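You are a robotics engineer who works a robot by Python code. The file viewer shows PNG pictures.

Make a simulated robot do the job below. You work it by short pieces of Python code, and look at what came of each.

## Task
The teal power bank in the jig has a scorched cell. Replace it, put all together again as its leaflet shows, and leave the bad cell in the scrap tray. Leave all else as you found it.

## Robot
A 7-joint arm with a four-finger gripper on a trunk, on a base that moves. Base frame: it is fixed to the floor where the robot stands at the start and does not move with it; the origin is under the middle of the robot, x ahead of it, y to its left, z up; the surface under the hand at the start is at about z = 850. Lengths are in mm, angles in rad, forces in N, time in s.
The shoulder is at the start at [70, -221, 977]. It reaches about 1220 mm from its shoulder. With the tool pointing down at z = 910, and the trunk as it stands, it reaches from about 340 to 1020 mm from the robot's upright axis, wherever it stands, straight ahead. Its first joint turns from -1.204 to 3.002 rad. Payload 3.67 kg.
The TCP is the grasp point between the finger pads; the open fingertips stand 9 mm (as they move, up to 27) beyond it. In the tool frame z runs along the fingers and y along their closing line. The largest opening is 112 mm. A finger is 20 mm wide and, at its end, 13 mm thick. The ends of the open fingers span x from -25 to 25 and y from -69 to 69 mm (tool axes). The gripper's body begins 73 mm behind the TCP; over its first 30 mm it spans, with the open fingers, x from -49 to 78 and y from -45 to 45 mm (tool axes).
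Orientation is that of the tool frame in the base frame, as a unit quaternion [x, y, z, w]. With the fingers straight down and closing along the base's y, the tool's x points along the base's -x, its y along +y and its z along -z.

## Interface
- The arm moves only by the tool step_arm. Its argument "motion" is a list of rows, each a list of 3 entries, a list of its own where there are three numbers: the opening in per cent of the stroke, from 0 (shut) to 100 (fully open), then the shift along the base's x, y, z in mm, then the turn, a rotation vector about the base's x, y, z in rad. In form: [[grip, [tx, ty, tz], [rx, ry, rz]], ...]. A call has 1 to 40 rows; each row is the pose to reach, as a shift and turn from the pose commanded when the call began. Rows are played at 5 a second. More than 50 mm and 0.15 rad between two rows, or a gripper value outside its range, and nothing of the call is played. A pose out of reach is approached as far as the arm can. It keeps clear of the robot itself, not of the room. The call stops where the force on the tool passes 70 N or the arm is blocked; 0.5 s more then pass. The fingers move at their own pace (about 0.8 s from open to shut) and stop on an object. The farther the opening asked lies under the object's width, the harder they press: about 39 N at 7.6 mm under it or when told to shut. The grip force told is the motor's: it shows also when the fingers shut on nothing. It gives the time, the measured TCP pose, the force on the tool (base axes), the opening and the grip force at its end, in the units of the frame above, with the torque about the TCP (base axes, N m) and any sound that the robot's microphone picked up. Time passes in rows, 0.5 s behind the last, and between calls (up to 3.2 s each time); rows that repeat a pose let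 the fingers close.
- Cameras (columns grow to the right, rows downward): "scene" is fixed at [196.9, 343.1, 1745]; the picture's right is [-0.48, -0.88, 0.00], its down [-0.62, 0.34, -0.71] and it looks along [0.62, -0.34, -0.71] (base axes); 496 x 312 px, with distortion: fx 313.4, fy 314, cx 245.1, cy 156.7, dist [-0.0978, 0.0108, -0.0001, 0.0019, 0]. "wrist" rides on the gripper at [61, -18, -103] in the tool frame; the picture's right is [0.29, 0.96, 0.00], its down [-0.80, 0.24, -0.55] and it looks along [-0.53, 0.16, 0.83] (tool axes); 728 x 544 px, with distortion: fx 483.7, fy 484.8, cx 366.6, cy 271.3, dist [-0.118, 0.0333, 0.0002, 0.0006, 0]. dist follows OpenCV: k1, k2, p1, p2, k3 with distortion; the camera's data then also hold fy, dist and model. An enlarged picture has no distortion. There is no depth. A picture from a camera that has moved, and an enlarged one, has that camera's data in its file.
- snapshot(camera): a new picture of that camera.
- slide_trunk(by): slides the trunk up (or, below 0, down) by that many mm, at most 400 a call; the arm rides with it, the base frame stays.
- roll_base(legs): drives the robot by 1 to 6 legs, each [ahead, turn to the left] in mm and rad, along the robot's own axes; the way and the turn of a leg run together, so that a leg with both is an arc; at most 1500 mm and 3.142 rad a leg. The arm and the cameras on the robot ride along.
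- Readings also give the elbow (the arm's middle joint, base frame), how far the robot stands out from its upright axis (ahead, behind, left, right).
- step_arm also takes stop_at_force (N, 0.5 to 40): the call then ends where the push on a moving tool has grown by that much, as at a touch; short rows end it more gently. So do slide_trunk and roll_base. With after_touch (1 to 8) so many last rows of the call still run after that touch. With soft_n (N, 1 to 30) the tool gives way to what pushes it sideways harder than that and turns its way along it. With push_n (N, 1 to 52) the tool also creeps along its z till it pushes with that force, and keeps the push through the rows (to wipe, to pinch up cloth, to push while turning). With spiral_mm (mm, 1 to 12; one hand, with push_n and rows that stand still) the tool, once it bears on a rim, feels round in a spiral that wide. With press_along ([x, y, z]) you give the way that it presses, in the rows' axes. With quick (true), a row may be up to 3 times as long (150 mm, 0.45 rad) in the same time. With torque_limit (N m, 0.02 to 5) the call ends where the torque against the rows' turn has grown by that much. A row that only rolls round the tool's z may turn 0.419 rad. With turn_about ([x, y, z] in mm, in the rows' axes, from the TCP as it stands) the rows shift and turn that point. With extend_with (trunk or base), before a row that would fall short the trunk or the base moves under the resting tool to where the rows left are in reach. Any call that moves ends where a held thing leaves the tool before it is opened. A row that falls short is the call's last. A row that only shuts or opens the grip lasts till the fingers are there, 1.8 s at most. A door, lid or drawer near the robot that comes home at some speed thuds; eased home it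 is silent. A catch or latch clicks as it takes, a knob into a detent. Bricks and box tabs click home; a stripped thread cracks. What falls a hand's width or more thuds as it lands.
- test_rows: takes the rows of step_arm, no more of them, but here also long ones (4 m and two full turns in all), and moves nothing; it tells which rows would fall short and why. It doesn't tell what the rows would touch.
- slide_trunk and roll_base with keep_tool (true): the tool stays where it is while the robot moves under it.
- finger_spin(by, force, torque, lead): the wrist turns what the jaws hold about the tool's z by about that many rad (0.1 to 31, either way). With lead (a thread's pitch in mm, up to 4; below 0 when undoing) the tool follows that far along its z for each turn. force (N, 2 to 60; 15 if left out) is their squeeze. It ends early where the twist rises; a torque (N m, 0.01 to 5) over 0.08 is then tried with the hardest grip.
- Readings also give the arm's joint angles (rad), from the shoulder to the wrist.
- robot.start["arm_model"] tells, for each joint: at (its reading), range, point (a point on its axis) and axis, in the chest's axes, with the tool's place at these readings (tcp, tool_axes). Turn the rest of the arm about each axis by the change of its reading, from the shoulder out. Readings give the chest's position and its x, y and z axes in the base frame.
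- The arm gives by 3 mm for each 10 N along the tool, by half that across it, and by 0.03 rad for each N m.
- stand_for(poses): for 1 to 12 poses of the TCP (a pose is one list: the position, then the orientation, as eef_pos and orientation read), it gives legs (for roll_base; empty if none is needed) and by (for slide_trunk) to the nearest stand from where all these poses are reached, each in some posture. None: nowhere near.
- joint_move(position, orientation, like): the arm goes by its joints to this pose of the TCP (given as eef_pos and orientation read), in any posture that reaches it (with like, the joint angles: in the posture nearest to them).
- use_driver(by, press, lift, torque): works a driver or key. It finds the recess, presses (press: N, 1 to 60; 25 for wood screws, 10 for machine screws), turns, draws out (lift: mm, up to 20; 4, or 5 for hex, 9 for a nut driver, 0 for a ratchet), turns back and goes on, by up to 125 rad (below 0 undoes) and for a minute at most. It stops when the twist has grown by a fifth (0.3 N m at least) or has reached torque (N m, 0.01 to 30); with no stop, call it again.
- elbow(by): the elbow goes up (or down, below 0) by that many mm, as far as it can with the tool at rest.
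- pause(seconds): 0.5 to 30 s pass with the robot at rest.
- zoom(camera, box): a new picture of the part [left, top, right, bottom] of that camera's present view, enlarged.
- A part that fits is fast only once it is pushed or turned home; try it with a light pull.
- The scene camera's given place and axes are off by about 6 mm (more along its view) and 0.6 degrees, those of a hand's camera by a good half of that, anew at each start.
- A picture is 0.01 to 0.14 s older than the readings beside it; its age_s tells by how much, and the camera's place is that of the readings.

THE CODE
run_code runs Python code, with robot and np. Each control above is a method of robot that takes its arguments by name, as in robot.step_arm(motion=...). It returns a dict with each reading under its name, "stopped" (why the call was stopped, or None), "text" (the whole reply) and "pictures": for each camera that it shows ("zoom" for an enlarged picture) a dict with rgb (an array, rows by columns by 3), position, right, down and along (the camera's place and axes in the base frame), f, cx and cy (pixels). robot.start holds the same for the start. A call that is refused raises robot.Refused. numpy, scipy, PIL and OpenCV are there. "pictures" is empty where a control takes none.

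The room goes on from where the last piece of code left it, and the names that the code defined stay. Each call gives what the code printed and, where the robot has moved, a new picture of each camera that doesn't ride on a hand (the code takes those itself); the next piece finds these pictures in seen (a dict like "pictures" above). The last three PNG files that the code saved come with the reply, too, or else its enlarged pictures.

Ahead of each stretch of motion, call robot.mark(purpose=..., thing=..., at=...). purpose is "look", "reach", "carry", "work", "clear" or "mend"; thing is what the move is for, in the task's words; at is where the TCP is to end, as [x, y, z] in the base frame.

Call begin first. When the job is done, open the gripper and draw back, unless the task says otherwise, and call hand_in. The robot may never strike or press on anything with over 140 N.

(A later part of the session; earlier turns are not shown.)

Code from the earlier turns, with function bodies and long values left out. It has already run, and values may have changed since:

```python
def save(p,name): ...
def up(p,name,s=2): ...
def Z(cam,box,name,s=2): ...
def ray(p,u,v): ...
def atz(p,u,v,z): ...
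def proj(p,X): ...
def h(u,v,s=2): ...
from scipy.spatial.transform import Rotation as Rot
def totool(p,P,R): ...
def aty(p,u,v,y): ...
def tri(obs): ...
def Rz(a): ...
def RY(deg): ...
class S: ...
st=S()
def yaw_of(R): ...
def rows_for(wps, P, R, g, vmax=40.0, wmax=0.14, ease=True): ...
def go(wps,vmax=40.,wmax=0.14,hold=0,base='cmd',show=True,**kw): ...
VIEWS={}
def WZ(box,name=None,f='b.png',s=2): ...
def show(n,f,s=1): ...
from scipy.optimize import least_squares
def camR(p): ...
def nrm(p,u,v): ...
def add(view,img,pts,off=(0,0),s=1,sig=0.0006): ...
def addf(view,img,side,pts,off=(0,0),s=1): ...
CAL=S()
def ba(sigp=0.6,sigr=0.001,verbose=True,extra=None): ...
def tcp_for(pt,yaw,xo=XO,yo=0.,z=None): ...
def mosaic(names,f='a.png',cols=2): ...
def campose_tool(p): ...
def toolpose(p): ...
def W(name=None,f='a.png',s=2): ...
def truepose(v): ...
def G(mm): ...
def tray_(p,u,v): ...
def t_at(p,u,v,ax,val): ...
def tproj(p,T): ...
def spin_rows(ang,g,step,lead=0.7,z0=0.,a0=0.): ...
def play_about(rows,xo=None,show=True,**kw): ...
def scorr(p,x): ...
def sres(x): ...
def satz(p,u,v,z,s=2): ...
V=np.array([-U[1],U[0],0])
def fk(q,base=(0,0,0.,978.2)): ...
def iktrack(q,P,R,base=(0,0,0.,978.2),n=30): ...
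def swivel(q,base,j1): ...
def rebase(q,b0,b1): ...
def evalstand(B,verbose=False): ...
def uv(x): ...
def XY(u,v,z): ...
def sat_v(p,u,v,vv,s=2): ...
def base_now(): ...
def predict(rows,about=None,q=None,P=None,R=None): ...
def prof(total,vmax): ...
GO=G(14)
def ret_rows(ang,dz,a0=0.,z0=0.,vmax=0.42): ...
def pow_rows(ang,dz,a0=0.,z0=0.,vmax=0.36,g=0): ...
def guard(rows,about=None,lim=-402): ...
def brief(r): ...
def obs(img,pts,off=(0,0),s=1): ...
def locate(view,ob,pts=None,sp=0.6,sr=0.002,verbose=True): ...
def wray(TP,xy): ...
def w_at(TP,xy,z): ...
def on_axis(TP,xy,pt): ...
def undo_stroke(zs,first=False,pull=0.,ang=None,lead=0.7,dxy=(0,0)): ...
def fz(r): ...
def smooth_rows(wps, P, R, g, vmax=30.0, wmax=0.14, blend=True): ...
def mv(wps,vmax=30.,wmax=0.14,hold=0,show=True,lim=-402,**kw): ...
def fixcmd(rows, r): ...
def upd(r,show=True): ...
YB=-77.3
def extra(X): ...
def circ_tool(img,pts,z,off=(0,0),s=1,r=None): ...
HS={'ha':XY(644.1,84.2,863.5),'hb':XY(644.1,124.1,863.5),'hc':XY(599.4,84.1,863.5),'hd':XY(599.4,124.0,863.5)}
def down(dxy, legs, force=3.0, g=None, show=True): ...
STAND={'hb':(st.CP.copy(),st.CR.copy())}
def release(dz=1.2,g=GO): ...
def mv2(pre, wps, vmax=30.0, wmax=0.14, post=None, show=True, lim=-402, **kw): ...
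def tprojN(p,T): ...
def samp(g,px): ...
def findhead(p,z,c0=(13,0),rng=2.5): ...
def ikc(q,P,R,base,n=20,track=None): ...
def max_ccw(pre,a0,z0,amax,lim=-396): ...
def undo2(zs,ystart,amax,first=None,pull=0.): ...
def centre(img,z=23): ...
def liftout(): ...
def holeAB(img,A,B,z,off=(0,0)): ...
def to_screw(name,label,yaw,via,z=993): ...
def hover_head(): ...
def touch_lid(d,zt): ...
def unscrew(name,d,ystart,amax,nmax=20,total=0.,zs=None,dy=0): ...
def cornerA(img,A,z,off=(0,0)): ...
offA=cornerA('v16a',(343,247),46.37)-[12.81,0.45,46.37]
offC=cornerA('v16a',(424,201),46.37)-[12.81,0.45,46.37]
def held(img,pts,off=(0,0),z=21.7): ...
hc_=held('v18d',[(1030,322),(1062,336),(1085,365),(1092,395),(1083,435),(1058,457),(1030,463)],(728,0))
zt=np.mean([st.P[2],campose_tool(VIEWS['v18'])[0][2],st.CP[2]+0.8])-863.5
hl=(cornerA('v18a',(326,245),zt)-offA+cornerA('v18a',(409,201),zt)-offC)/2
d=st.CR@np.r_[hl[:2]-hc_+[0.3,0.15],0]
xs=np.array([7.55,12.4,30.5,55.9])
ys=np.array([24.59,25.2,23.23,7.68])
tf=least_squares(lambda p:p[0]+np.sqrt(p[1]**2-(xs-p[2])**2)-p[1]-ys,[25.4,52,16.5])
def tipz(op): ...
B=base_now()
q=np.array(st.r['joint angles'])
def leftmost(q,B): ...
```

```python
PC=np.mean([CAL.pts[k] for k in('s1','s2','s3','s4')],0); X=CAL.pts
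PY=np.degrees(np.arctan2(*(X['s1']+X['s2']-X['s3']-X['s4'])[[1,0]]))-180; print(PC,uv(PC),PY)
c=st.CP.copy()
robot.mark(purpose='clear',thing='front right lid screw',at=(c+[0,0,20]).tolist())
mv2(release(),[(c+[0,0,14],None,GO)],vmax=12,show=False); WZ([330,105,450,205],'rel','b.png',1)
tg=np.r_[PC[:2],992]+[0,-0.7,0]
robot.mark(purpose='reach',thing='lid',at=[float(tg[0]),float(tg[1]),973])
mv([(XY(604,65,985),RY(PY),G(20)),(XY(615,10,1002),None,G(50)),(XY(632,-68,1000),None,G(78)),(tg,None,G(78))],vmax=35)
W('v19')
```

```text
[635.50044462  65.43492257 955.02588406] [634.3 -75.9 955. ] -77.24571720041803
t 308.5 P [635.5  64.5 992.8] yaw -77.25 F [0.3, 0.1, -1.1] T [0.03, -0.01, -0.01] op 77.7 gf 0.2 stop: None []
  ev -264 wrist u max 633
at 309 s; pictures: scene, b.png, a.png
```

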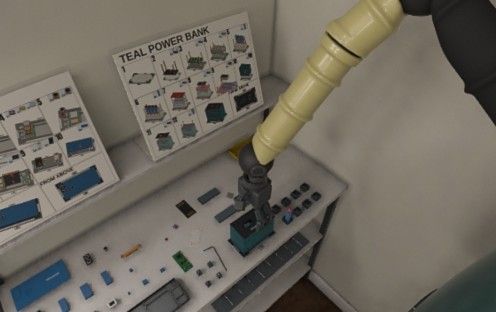

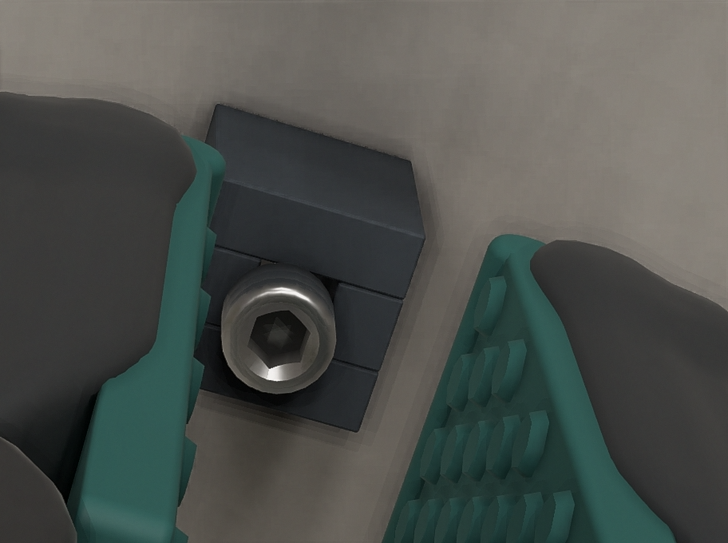

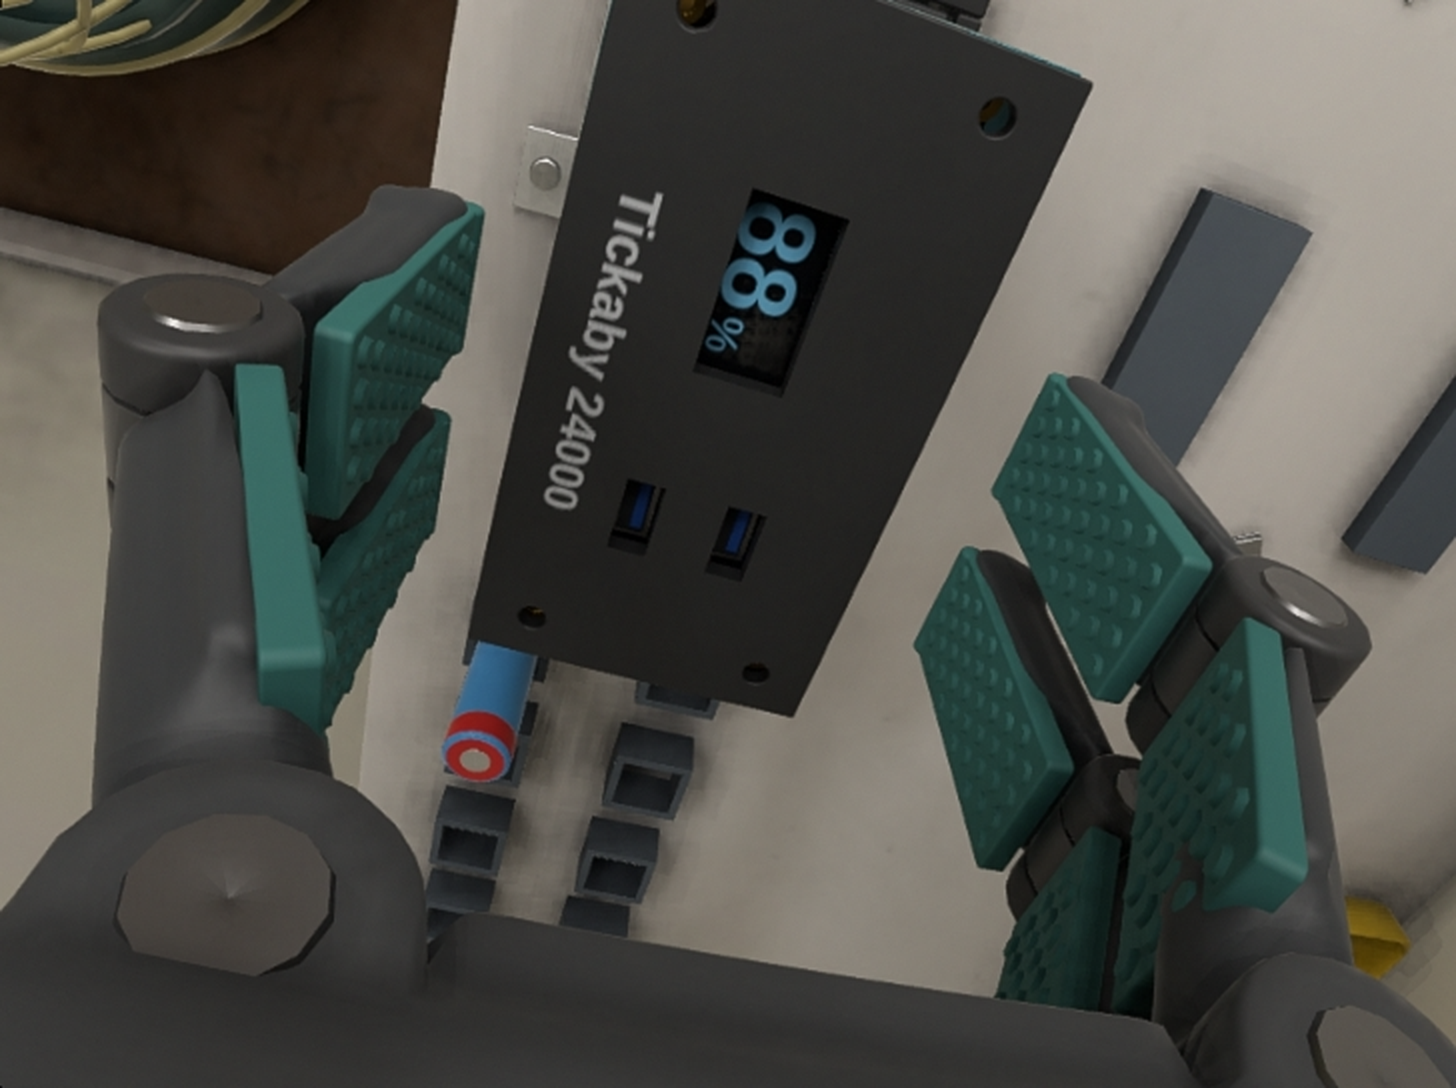

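```python
WZ([455,10,575,100],'v19a',None); WZ([220,280,420,400],'v19b',None); WZ([295,0,415,90],'v19c',None); WZ([540,80,728,300],'v19d',None); mosaic(['v19a','v19b','v19c','v19d'])
```

```text
at 309 s; pictures: a.png
```

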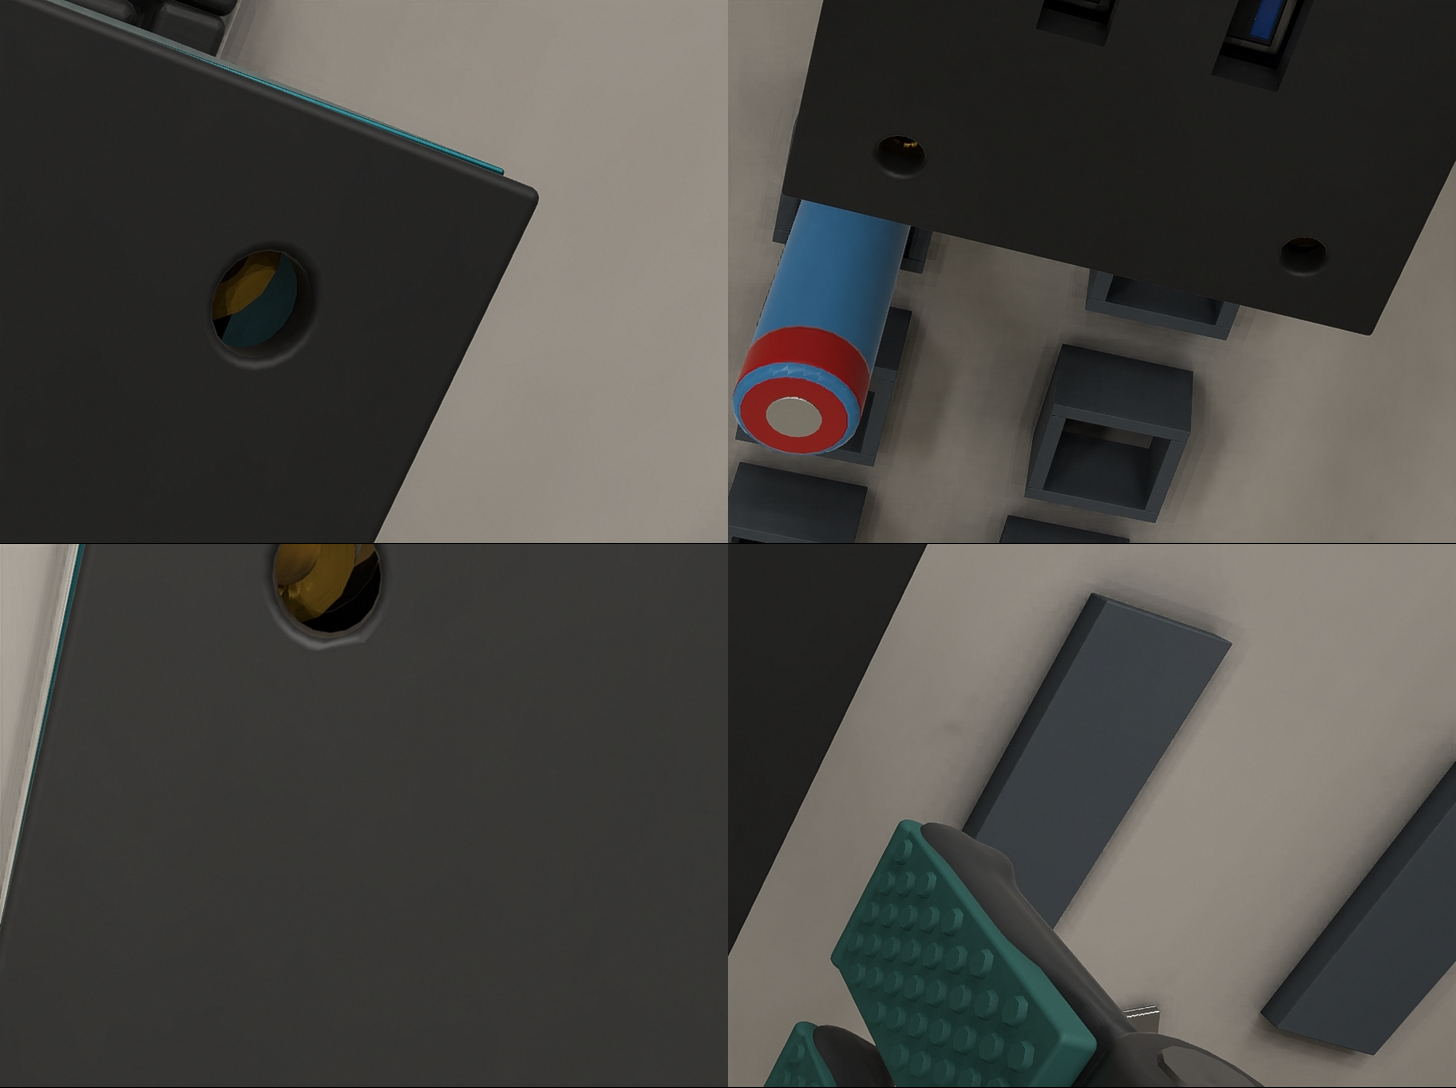

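```python
def fitobj(view,items,z0,x0=(0,0,0),tilt=0.002,zs=1e3,verbose=True):
    # items: list of (model point in object frame [a along tool x, b along tool y, c down], normalized xy). Object level in the world.
    Rt=toolpose(VIEWS[view])[1]; g=Rt.T@[0,0,-1]; t0=np.array([-g[1],g[0]])
    def f(x):
        R=Rot.from_rotvec([x[4],x[5],0]).as_matrix()@Rz(x[3]); e=[]
        for m,xy in items:
            c=CAL.R.T@(R@np.array(m,float)+x[:3]-CAL.t); e+=list((c[:2]/c[2]-xy)/0.0006)
        return np.r_[e,(x[4:]-t0)/tilt,(x[2]-z0)/zs]
    s=least_squares(f,np.r_[x0[0],x0[1],z0,x0[2],t0],x_scale=[1,1,1,.01,.01,.01])
    if verbose: print('obj in tool',s.x[:3].round(2),'turn about tool z %.2f deg'%np.degrees(s.x[3]),'tilt',s.x[4:].round(4),'res',s.fun[:-3].round(1))
    return s.x
def N(img,u,v,off=(0,0),s=1): return nrm(VIEWS[img],*h(u-off[0],v-off[1],s))
print([uv(CAL.pts[k]-PC) for k in('lBL','lFL','lBR')])
LA,LB=61.35,32.55; HA,HB=52.9,22.0
items=[((HA,HB,0),N('v19a',263,305)),((LA,LB,0),N('v19a',540,196)),((-HA,-HB,0),N('v19b',900,157,(728,0))),((-HA,HB,0),N('v19b',1303,257,(728,0))),((-LA,LB,0),N('v19b',1370,335,(728,0))),((-LA,-LB,0),N('v19b',784,194,(728,0)))]
x=fitobj('v19',items,41)
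TP=locate('v19',obs('v19d',dict(p1FL=(1107,601),p1BL=(1231,644)),(728,544)))
print('lid centre world',TP[0]+TP[1]@x[:3],PC)
print('c2 top',[uv(w_at(TP,N('v19b',u,v,(728,0)),868)) for u,v in((1052,404),(1189,433),(1156,522),(1026,495))],'base',[uv(w_at(TP,N('v19b',u,v,(728,0)),850)) for u,v in((1063,344),(1193,372))])
```

```text
[array([32.9, 61.6, -3.8]), array([-32.7,  61.7,  -3.8]), array([ 32.9, -61.8,  -3.9])]
obj in tool [-0.74  0.83 39.59] turn about tool z 1.36 deg tilt [-0.0006 -0.0025] res [ 1.8 -1.1 -1.8  1.  -0.8  0.2  1.2  0.2  0.2 -0.1 -0.4 -0.3]
v19 true [634.66  64.78 992.53] cmd-true [ 0.84 -0.05 -0.53] yaw -77.16 zax [0.0003 0.0039] res [-3.3 -1.2  3.   1.3]
lid centre world [635.64481182  64.40222324 952.94489551] [635.50044462  65.43492257 955.02588406]
c2 top [array([ 645.2, -246.6,  868. ]), array([ 671.2, -246.7,  868. ]), array([ 671.5, -271.8,  868. ]), array([ 645.9, -271.6,  868. ])] base [array([ 646. , -248.7,  850. ]), array([ 671.9, -248.8,  850. ])]
at 309 s; pictures: none, as the robot has not moved
```

```python
LA,LB=61.7,32.8
def lid_items(*a): pass
items=[((HA,HB,0),N('v19a',263,305)),((LA,LB,0),N('v19a',540,196)),((-HA,-HB,0),N('v19b',900,157,(728,0))),((-HA,HB,0),N('v19b',1303,257,(728,0))),((-LA,LB,0),N('v19b',1370,335,(728,0))),((-LA,-LB,0),N('v19b',784,194,(728,0)))]
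x=fitobj('v19',items,41)
d=st.CR@np.r_[x[:2],x[2]-22.4]
mv([(st.CP+d*[1,1,0.5],None,G(74)),(st.CP+d,None,G(73))],vmax=6)
W('v20',None); WZ([470,10,600,110],'v20a',None); WZ([200,310,430,430],'v20b',None); WZ([290,60,450,230],'v20c',None); mosaic(['v20a','v20b','v20c','v20'])
Z('scene',[235,205,275,235],'b.png')
```

```text
obj in tool [-0.97  0.91 40.17] turn about tool z 1.37 deg tilt [-0.     -0.0038] res [-0.4  0.9  0.1 -0.3  0.3 -1.   1.1 -1.2  0.9  0.9 -1.9  0.4]
t 310.2 P [636.9  64.  975.8] yaw -77.25 F [-0.1, -0.2, -0.5] T [-0.01, 0.02, 0.02] op 72.6 gf 0.1 stop: None []
  ev -254 wrist u max 634
at 310 s; pictures: scene, a.png, b.png
```

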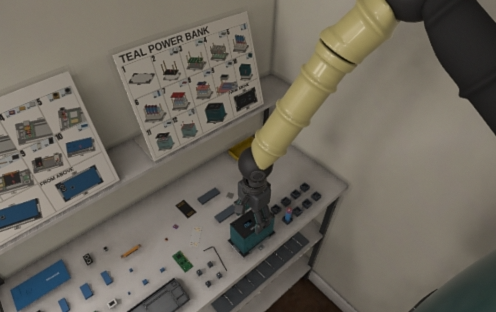

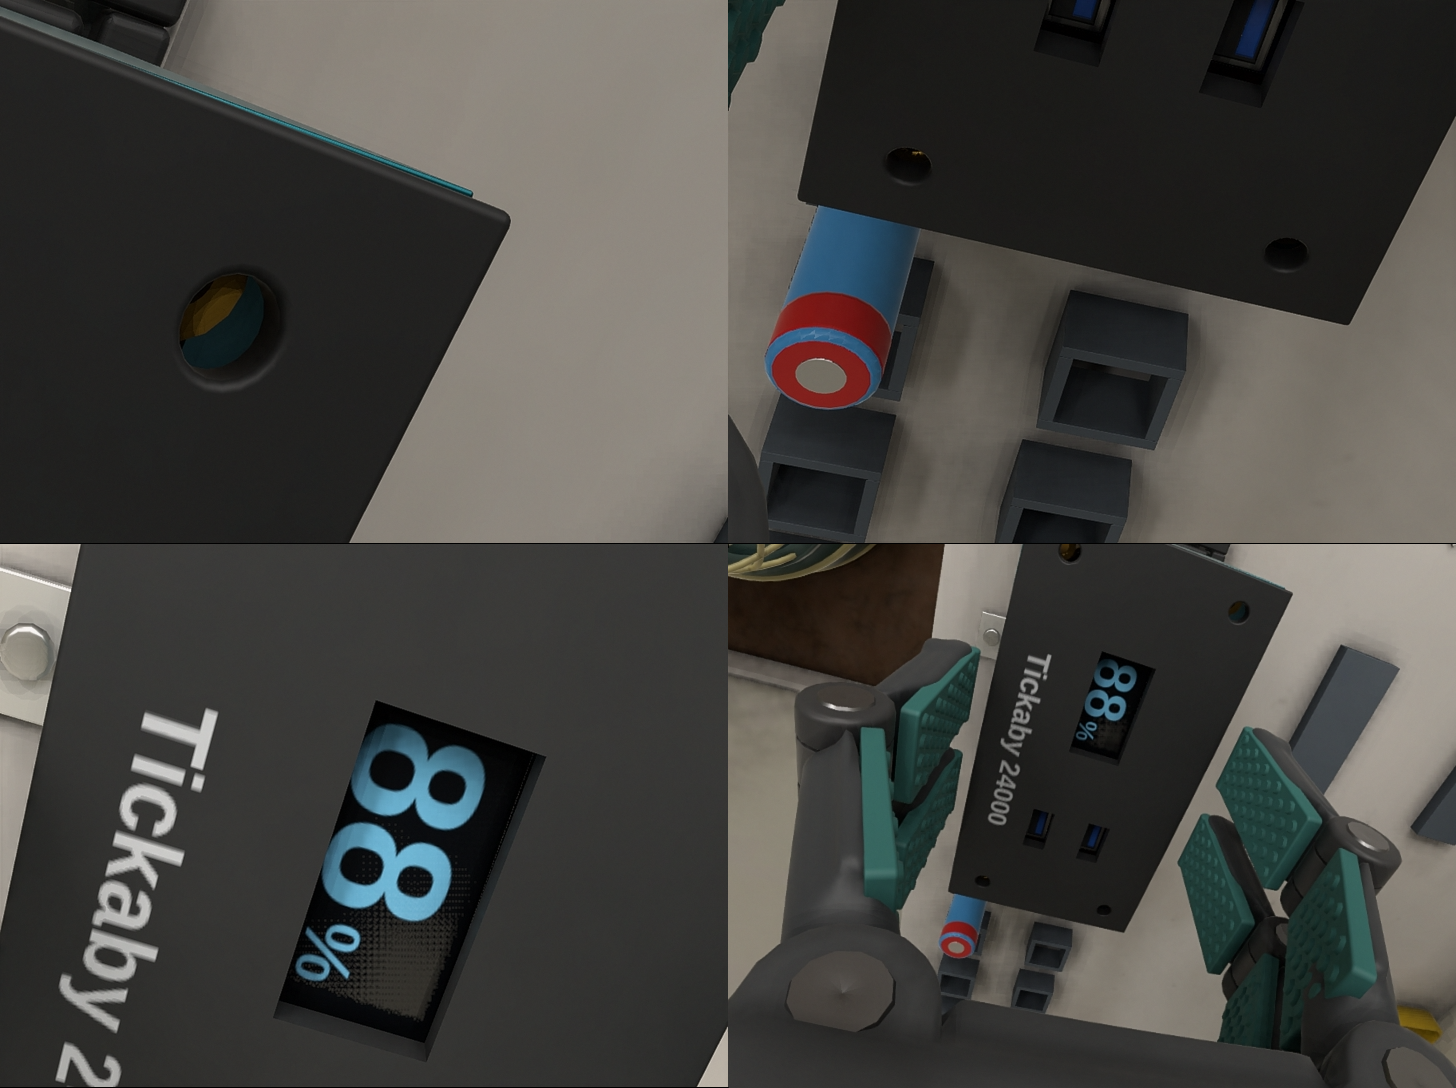

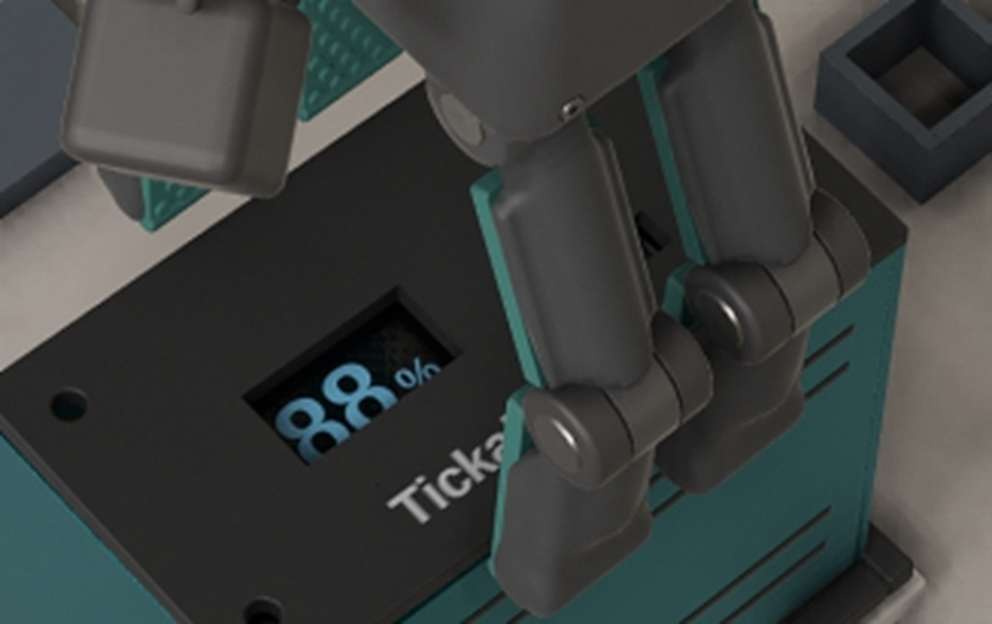

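```python
items=[((HA,HB,0),N('v20a',229,328)),((LA,LB,0),N('v20a',512,218)),((-HA,-HB,0),N('v20b',908,166,(728,0))),((-HA,HB,0),N('v20b',1286,256,(728,0))),((-LA,LB,0),N('v20b',1350,326,(728,0))),((-LA,-LB,0),N('v20b',797,201,(728,0)))]
x=fitobj('v20',items,22)
def obj_pt(x,xy,c=0):
    R=Rot.from_rotvec([x[4],x[5],0]).as_matrix()@Rz(x[3]); o=R.T@(CAL.t-x[:3]); d=R.T@CAL.R@np.r_[xy,1]; return o+d*(c-o[2])/d[2]
WIN=[obj_pt(x,N('v20c',u,v,(0,544))) for u,v in((376,701),(546,756),(428,1062),(274,1018))]; print(np.round(WIN,2))
d=st.CR@np.r_[x[:2],x[2]-21.9]; print(d)
robot.mark(purpose='reach',thing='lid',at=(st.CP+d).tolist())
go([(st.CP+d,None,G(70)),(None,None,G(66)),(None,None,G(60))],hold=2)
W('v21',None); WZ([470,10,600,110],'v21a',None); WZ([200,310,430,430],'v21b',None); WZ([290,60,450,230],'v21c',None); mosaic(['v21a','v21b','v21c','v21'])
```

```text
obj in tool [-0.79 -0.23 23.35] turn about tool z 1.35 deg tilt [ 0.0015 -0.0015] res [ 0.3  0.4 -0.2 -0.4 -0.6  0.4  0.9 -0.9 -0.8  0.5  0.3 -0.1]
[[32.91 -7.26  0.  ]
 [33.    7.6   0.  ]
 [ 3.07  7.74  0.  ]
 [ 3.02 -7.25  0.  ]]
[-0.05141127 -0.82242282 -1.44632469]
t 311.2 P [636.9  63.5 977.6] yaw -77.18 F [-0.9, -0.2, 8.2] T [-0.05, 0.08, 0.01] op 58.7 gf 0.9 stop: None ['mean force: [-0.51, 0.14, 6.81]']
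at 311 s; pictures: scene, a.png
```

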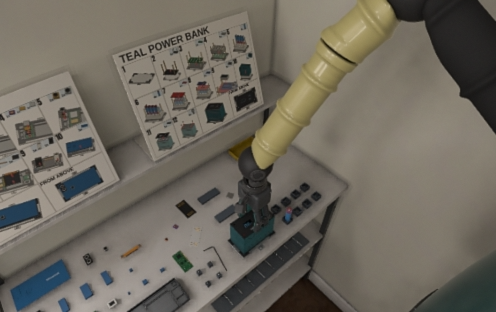

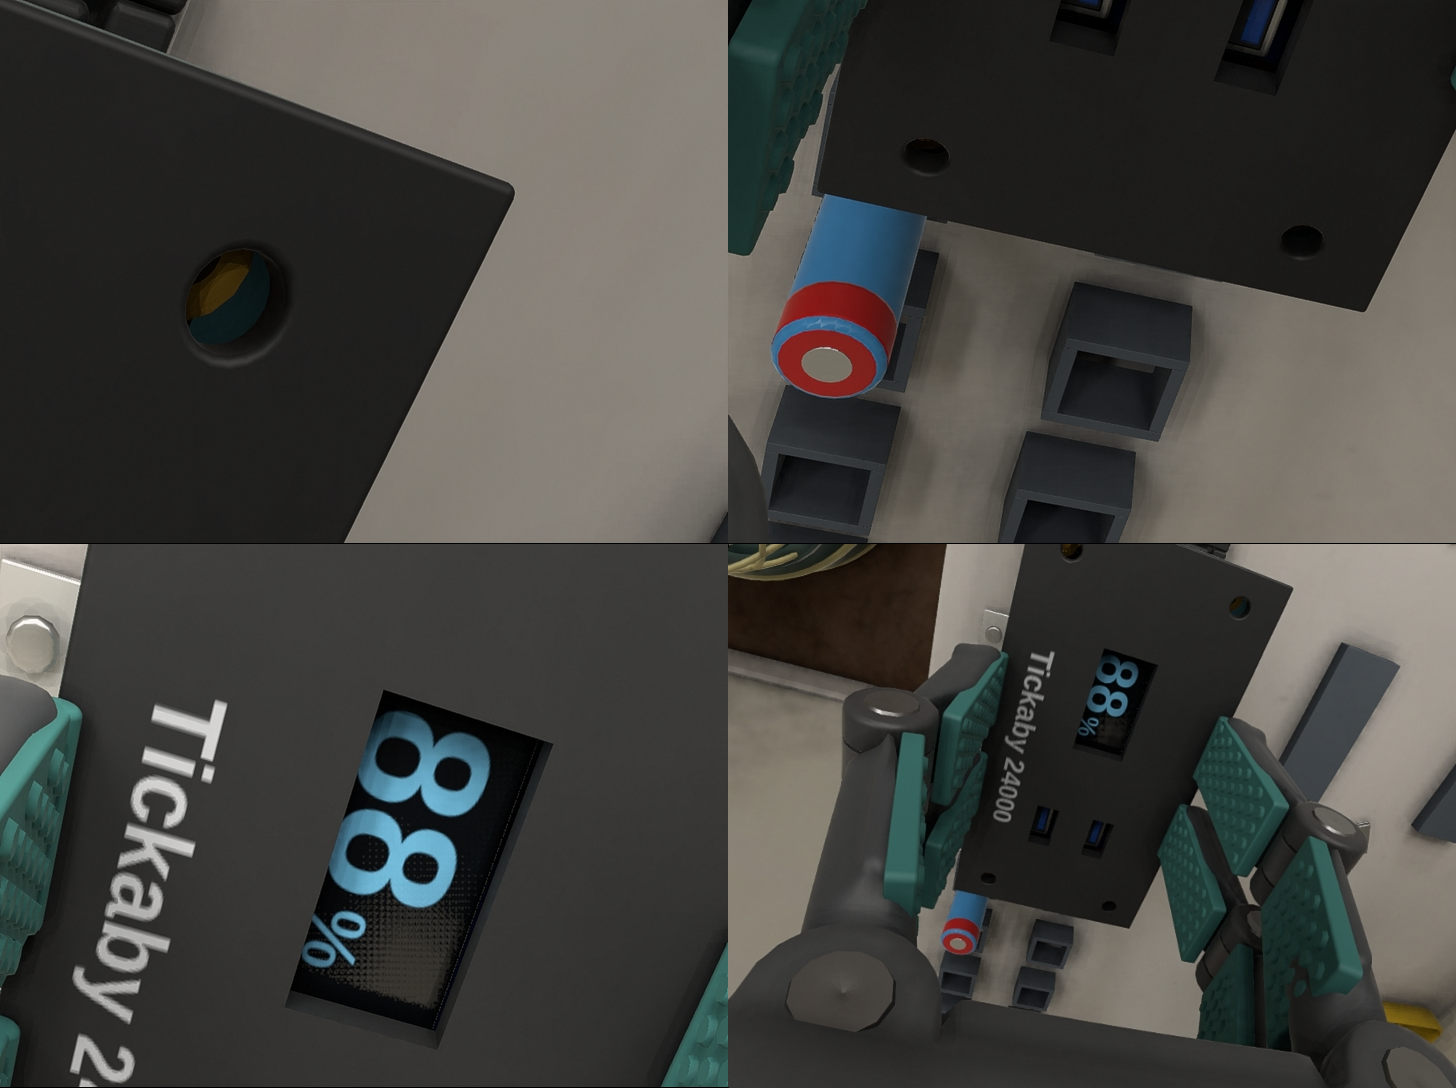

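```python
items=[((HA,HB,0),N('v21a',235,303)),((LA,LB,0),N('v21a',516,189)),((-HA,-HB,0),N('v21b',925,157,(728,0))),((-HA,HB,0),N('v21b',1302,243,(728,0))),((-LA,LB,0),N('v21b',1365,312,(728,0))),((-LA,-LB,0),N('v21b',817,191,(728,0)))]
x=fitobj('v21',items,22); print(st.CP,campose_tool(VIEWS['v21'])[0],tipz(58.7))
WZ([420,160,560,340],'t0',None); WZ([180,90,300,280],'t1',None); mosaic(['t1','t0'])
```

```text
obj in tool [-0.04  0.7  24.93] turn about tool z 0.64 deg tilt [ 0.0009 -0.0012] res [ 0.4  0.2 -0.3 -0.1  0.2 -0.6  0.3 -1.3  0.1  0.7 -0.6  1. ]
[636.54897847  63.17045621 972.78170066] [636.23905138  65.63004698 977.80712856] 25.65407880181406
at 311 s; pictures: a.png
```

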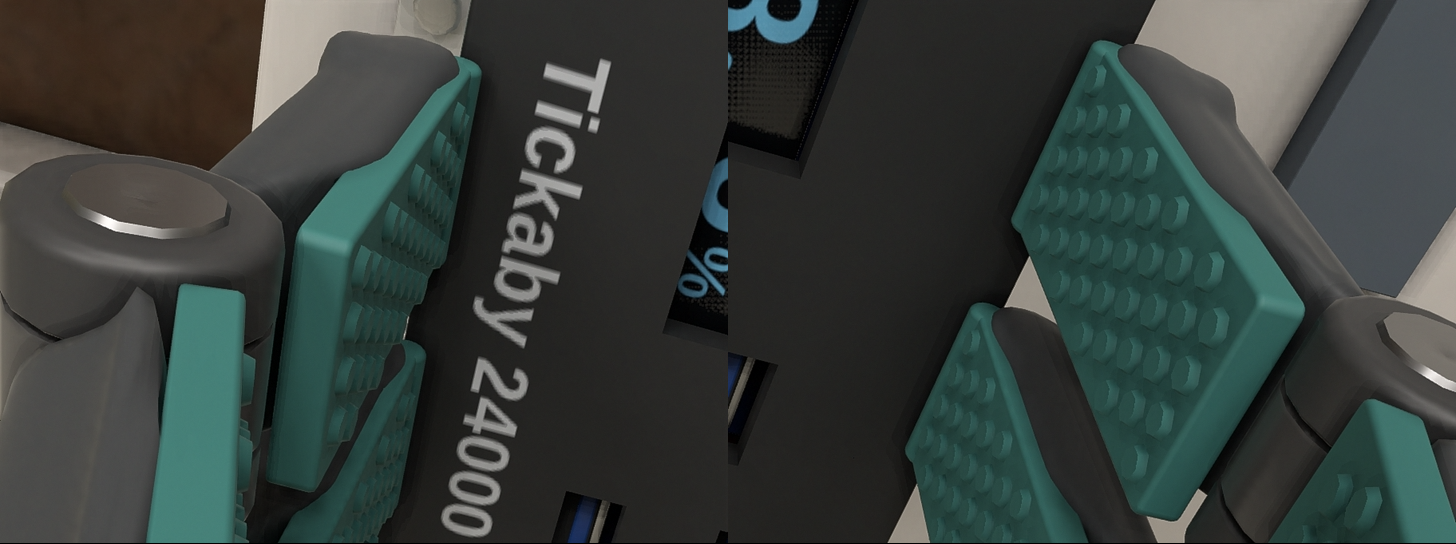

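```python
robot.mark(purpose='mend',thing='lid',at=(st.CP+[0,0,-0.6]).tolist())
c=st.CP.copy(); dxy=st.CR@np.array([0,0.5,0])
go([(c+[0,0,2.5],None,G(66)),(c+[0,0,2.5],None,G(71)),(c+dxy+[0,0,-0.6],None,G(71))],hold=1)
def lidpics(n):
    W(n,None); WZ([470,10,600,110],n+'a',None); WZ([200,310,430,430],n+'b',None); mosaic([n+'a',n+'b'])
lidpics('v22')
```

```text
t 312.2 P [637.5  63.1 973. ] yaw -77.18 F [0.1, 0.5, 0.4] T [0.02, 0.01, 0.02] op 70.7 gf 0.1 stop: None []
at 312 s; pictures: scene, a.png
```

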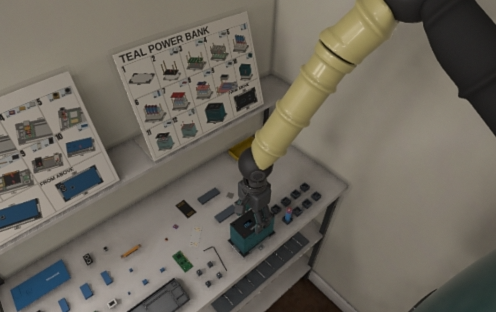

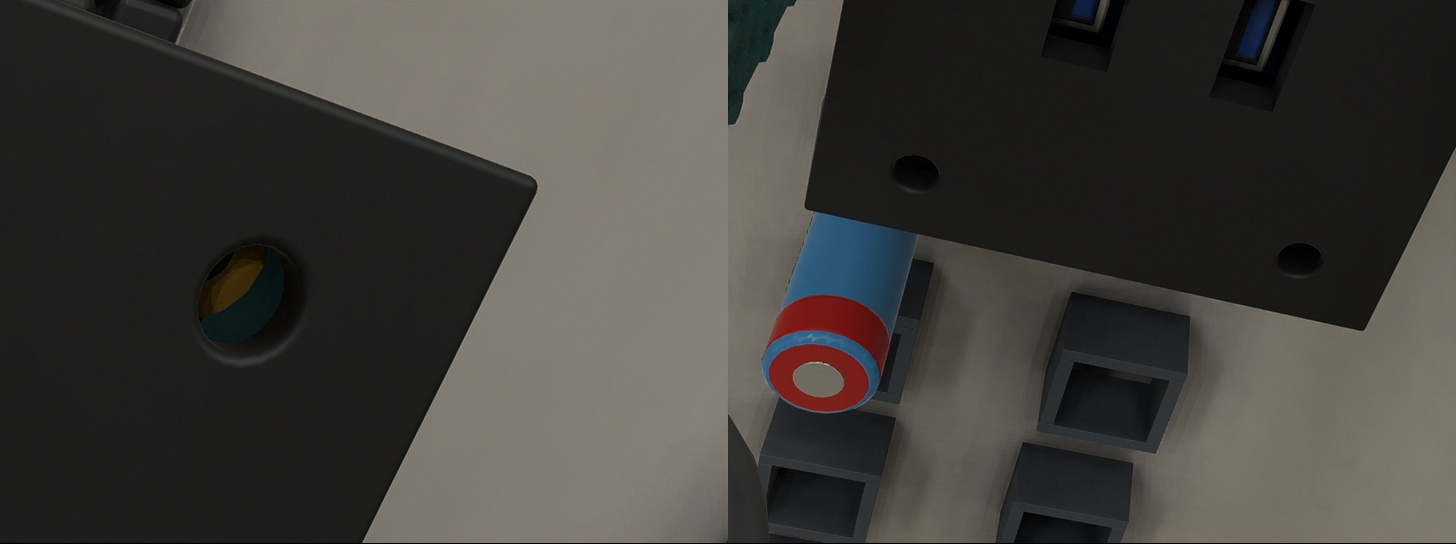

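```python
def lidfit(n,h1,c1,h3,h4,c4,c3,z=22):
    it=[((HA,HB,0),N(n+'a',*h1)),((LA,LB,0),N(n+'a',*c1)),((-HA,-HB,0),N(n+'b',*h3,(728,0))),((-HA,HB,0),N(n+'b',*h4,(728,0))),((-LA,LB,0),N(n+'b',*c4,(728,0))),((-LA,-LB,0),N(n+'b',*c3,(728,0)))]
    return fitobj(n,it,z)
x=lidfit('v22',(251,301),(539,182),(915,174),(1300,260),(1364,331),(804,208))
```

```text
obj in tool [ 0.6   0.18 21.34] turn about tool z 0.68 deg tilt [ 0.0006 -0.0019] res [-0.3 -0.4  0.3  0.4 -0.  -1.1 -0.  -0.2  0.   0.4  0.1  1. ]
at 312 s; pictures: none, as the robot has not moved
```

```python
c=st.CP+st.CR@[0.4,0.15,0.3]
go([(c,None,G(71)),(c,None,G(67)),(c,None,G(62))],hold=2)
lidpics('v23')
```

```text
t 313.6 P [637.7  63.6 973.3] yaw -77.18 F [-1.0, -0.3, 0.7] T [-0.03, -0.03, 0.02] op 66.2 gf 19.4 stop: None ['mean force: [-0.26, 0.1, 0.5]']
at 314 s; pictures: scene, a.png
```

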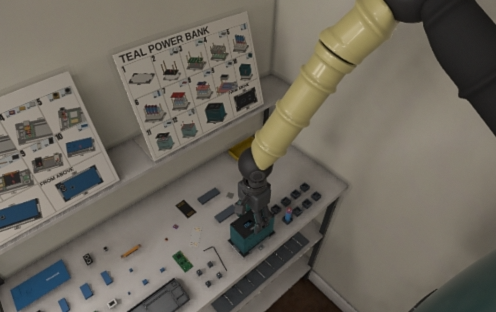

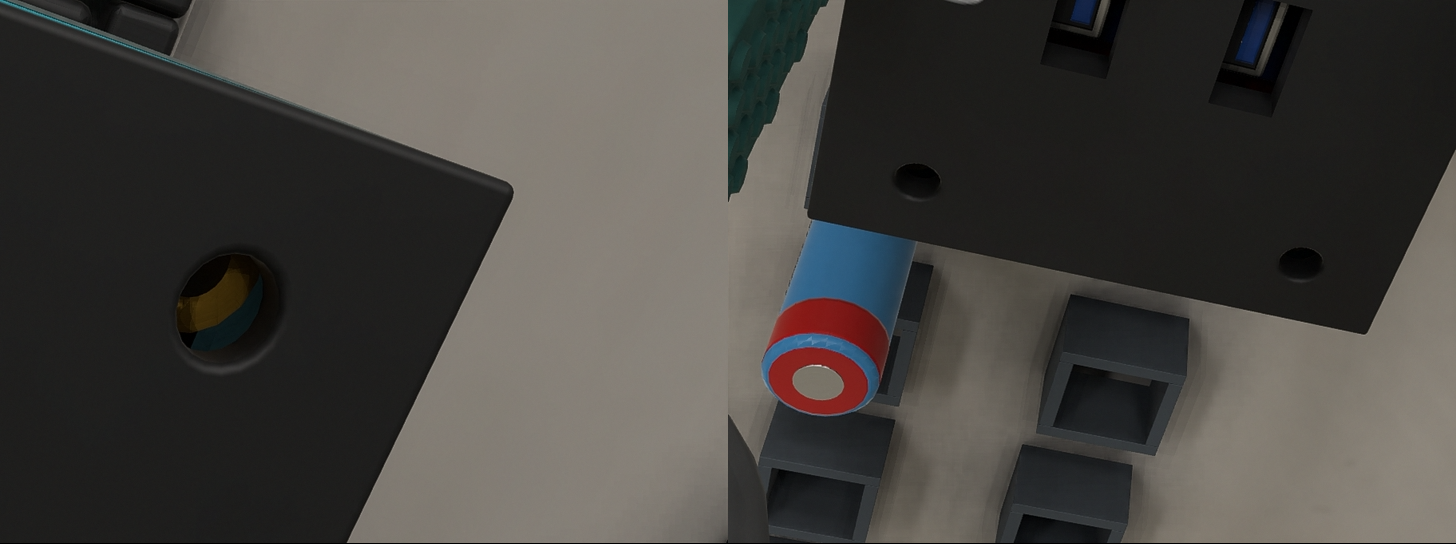

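```python
x=lidfit('v23',(225,310),(515,187),(916,182),(1301,265),(1366,334),(807,217))
LIDP=(st.CP.copy(),st.CR.copy(),x.copy())
robot.mark(purpose='carry',thing='lid',at=XY(630,-303,891).tolist())
c=st.CP.copy(); mv([(c+[0,0,4],None,None),(c+[0,0,16],None,None)],vmax=5)
lidpics('v24'); Z('scene',[222,195,292,255],'b.png')
```

```text
obj in tool [-0.37 -0.17 21.39] turn about tool z -0.03 deg tilt [-0.0002 -0.001 ] res [ 1.  -0.8 -0.9  0.6  0.3 -0.8 -0.  -0.9  0.1  1.  -0.3  0.9]
t 315.1 P [638.4  62.6 989.8] yaw -77.18 F [0.7, 0.7, -0.5] T [0.03, 0.03, -0.03] op 66.2 gf 18.9 stop: None []
  ev -265 wrist u max 635
at 315 s; pictures: scene, a.png, b.png
```

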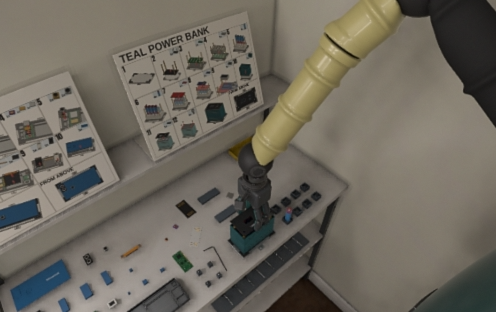

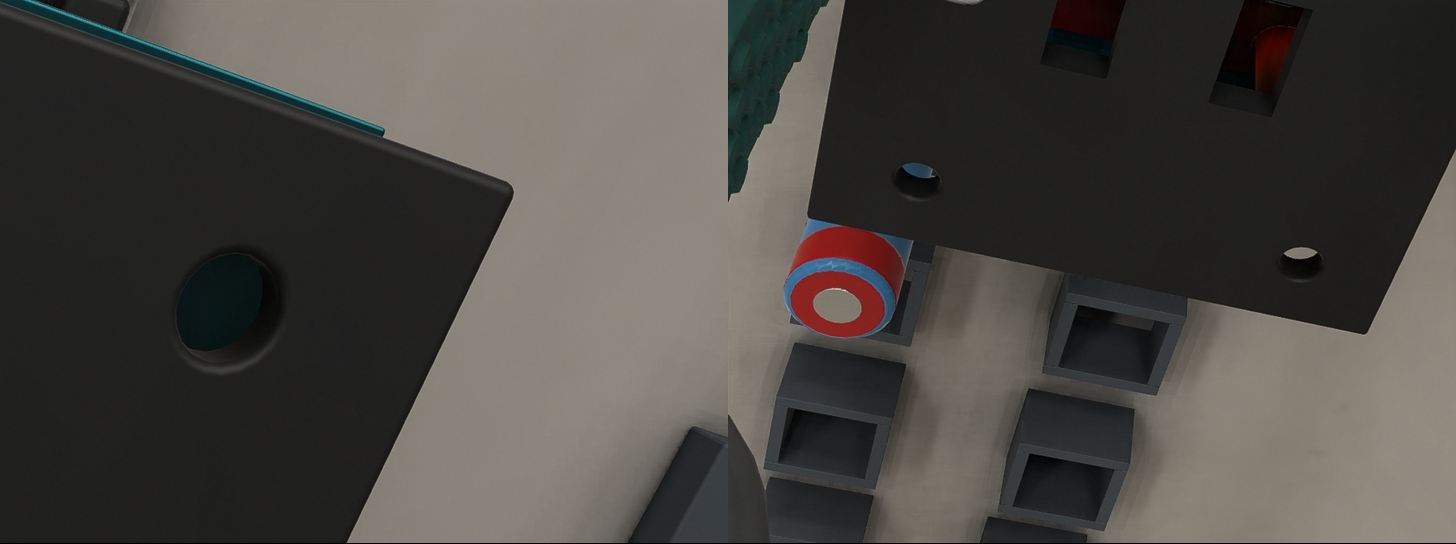

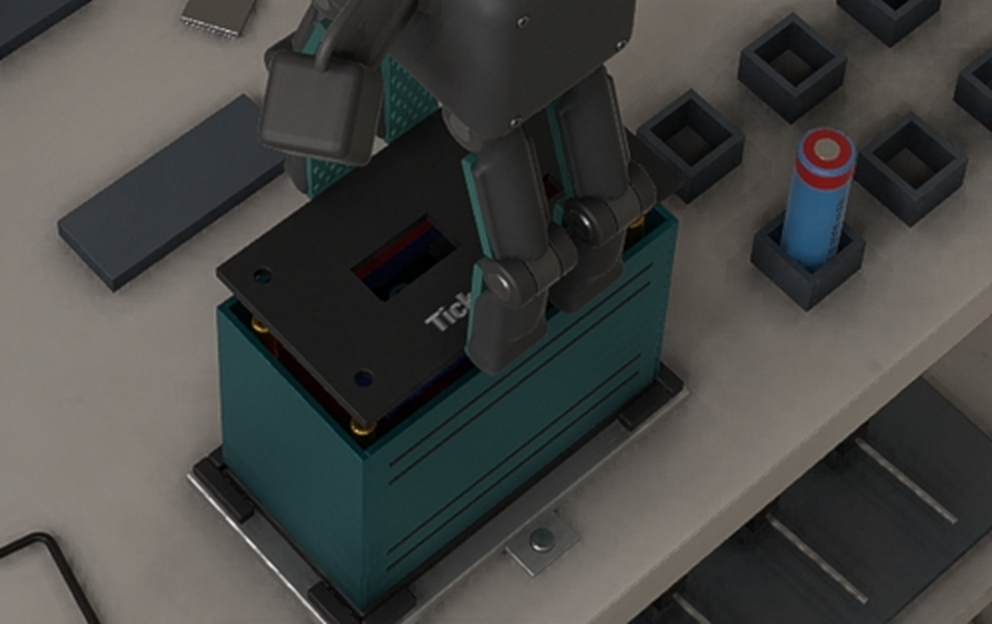

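```python
LIDS=XY(631,-296,0)
wps=[(XY(633,-160,992),None,None),(XY(631,-285,975),None,None),(LIDS+[0,0,935],None,None),(LIDS+[0,0,897],None,None)]
rows,_=smooth_rows(wps,st.CP,st.CR,st.g); pr=predict(rows); print(pr)
mv(wps,lim=-412)
r=down(np.zeros(3),[(10,1.0)],force=2.5)
print(st.CP,st.r['elbow']); Z('scene',[255,170,335,230],'b.png'); W('v25',None); lidpics('v25')
```

```text
{'q': array([ 2.03261538,  0.16026955,  0.27826662,  1.85043477, -1.01993019,
       -0.37410377,  2.32006712]), 'ev': -418.7483002385545, 'wu': 634.8718929248727, 'wv': -295.9202698047798, 'e': array([ 545.96981025, -293.35217456, 1559.07955408])}
Traceback (most recent call last):
  File "code73", line 4, in <module>
    mv(wps,lim=-412)
    ~~^^^^^^^^^^^^^^
  File "code38", line 18, in mv
    pr=guard(rows,lim=lim); assert len(rows)<=40,len(rows)
  File "code32", line 7, in guard
    pr=predict(rows,about); assert pr['ev']>lim,pr; return pr
                                   ^^^^^^^^^^^^
AssertionError: {'q': array([ 2.03261538,  0.16026955,  0.27826662,  1.85043477, -1.01993019,
       -0.37410377,  2.32006712]), 'ev': -418.7483002385545, 'wu': 634.8718929248727, 'wv': -295.9202698047798, 'e': array([ 545.96981025, -293.35217456, 1559.07955408])}
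at 315 s; pictures: none, as the robot has not moved
```

```python
q=np.array(st.r['joint angles']); B=base_now(); e0=fk(q,B)[2][3]
for dj in(0,0.02,0.04,0.06):
    qq=swivel(q,B,q[0]+dj); e=fk(qq,B)[2][3]; print(qq.round(2),(e-e0).round(0),int(e@V),int(predict(rows,q=qq)['ev']))
```

```text
[ 2.16 -0.09  0.51  1.87 -0.86 -0.49  2.52] [0. 0. 0.] -263 -418
[ 2.18 -0.13  0.48  1.87 -0.77 -0.46  2.45] [-7. 18.  7.] -244 -400
[ 2.2  -0.17  0.44  1.87 -0.66 -0.43  2.37] [-15.  37.  13.] -224 -380
[ 2.22 -0.21  0.41  1.87 -0.53 -0.4   2.26] [-24.  58.  18.] -201 -359
at 315 s; pictures: none, as the robot has not moved
```

```python
r=robot.elbow(by=19); upd(r); print(r['joint angles'],int(np.array(r['elbow'])@V))
mv(wps)
r=down(np.zeros(3),[(10,1.0)],force=2.5)
print(st.CP,st.r['elbow']); Z('scene',[255,170,335,230],'b.png'); lidpics('v25')
```

```text
t 315.9 P [638.1  62.9 989.9] yaw -77.25 F [-0.1, -0.4, -0.3] T [-0.02, -0.02, -0.01] op 66.2 gf 19.2 stop: None []
[2.213, -0.187, 0.433, 1.873, -0.611, -0.415, 2.327] -218
t 318.7 P [ 681.8 -150.6  897.6] yaw -77.25 F [-0.2, -0.3, -0.7] T [0.01, -0.01, 0.0] op 66.2 gf 18.8 stop: None []
  ev -359 wrist u max 635
t 320.6 P [ 680.1 -150.   892.3] yaw -77.18 F [-0.4, -0.1, 1.2] T [0.02, -0.01, -0.03] op 66.2 gf 19.0 stop: stopped in row 7: the force on the tool changed by as much as was asked; the commanded pose now lies on the row's line, as far along as the tool got []
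  went down 4.03
[ 680.63677372 -150.03527006  892.96691969] [548.6, -243.4, 1568.0]
at 321 s; pictures: scene, b.png, a.png
```

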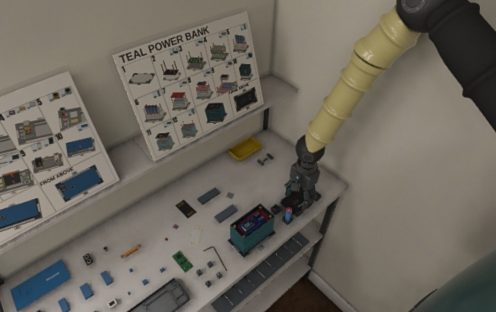

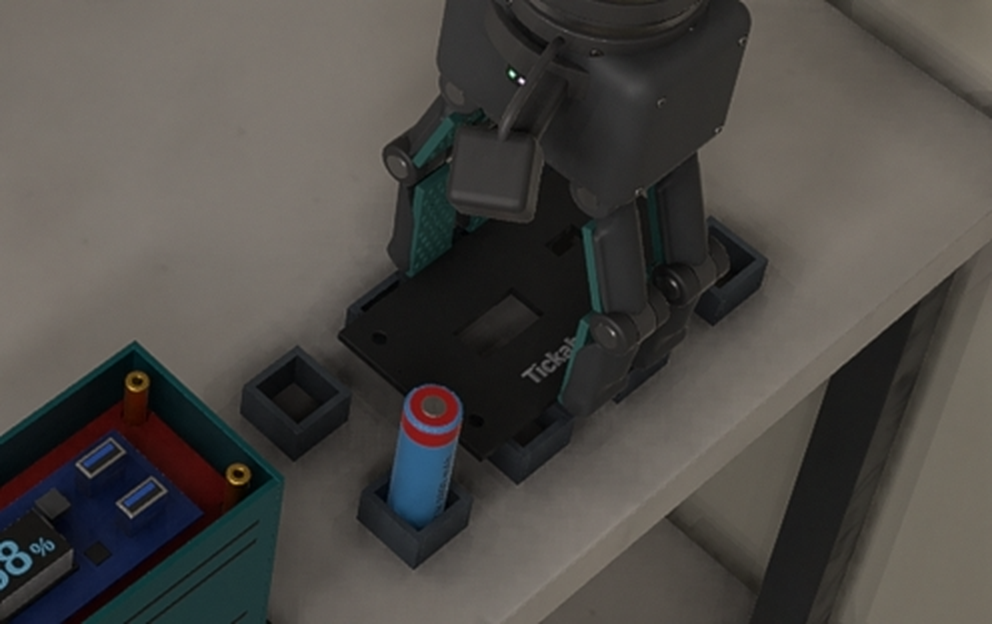

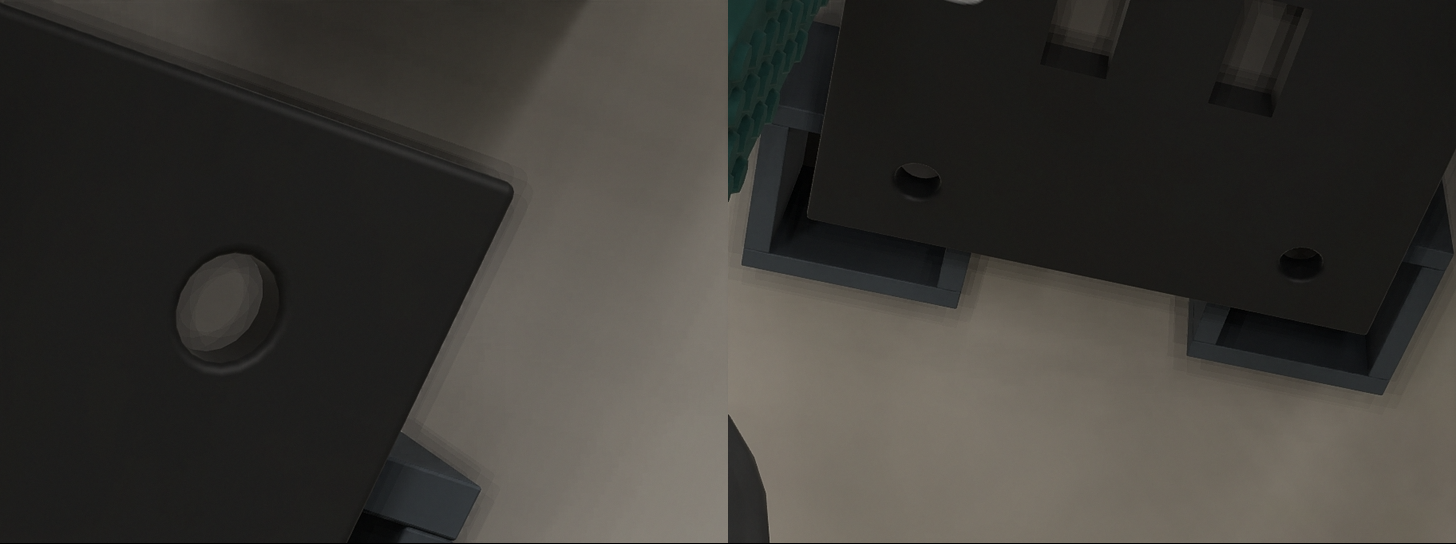

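```python
LIDR=(st.CP.copy(),st.CR.copy()); c=st.CP.copy()
robot.mark(purpose='clear',thing='lid',at=(c+[0,0,50]).tolist())
mv2([[G(76),[0,0,0],[0,0,0]]]*2,[(c+[0,0,30],None,G(78))],vmax=20,show=False); WZ([200,0,600,430],'rel','b.png',1)
tg=np.r_[PC[:2],985]+[0.8,-0.7,0]
robot.mark(purpose='reach',thing='teal sleeve',at=[float(tg[0]),float(tg[1]),945])
mv([(XY(632,-280,975),None,G(80)),(XY(634,-190,998),None,None),(XY(634,-85,995),None,None),(tg,None,None)],vmax=35)
W('v26')
```

```text
t 324.5 P [636.5  63.8 985.1] yaw -77.25 F [-0.1, 0.1, -0.6] T [-0.02, 0.01, -0.01] op 79.6 gf 0.0 stop: None []
  ev -202 wrist u max 634
at 325 s; pictures: scene, b.png, a.png
```

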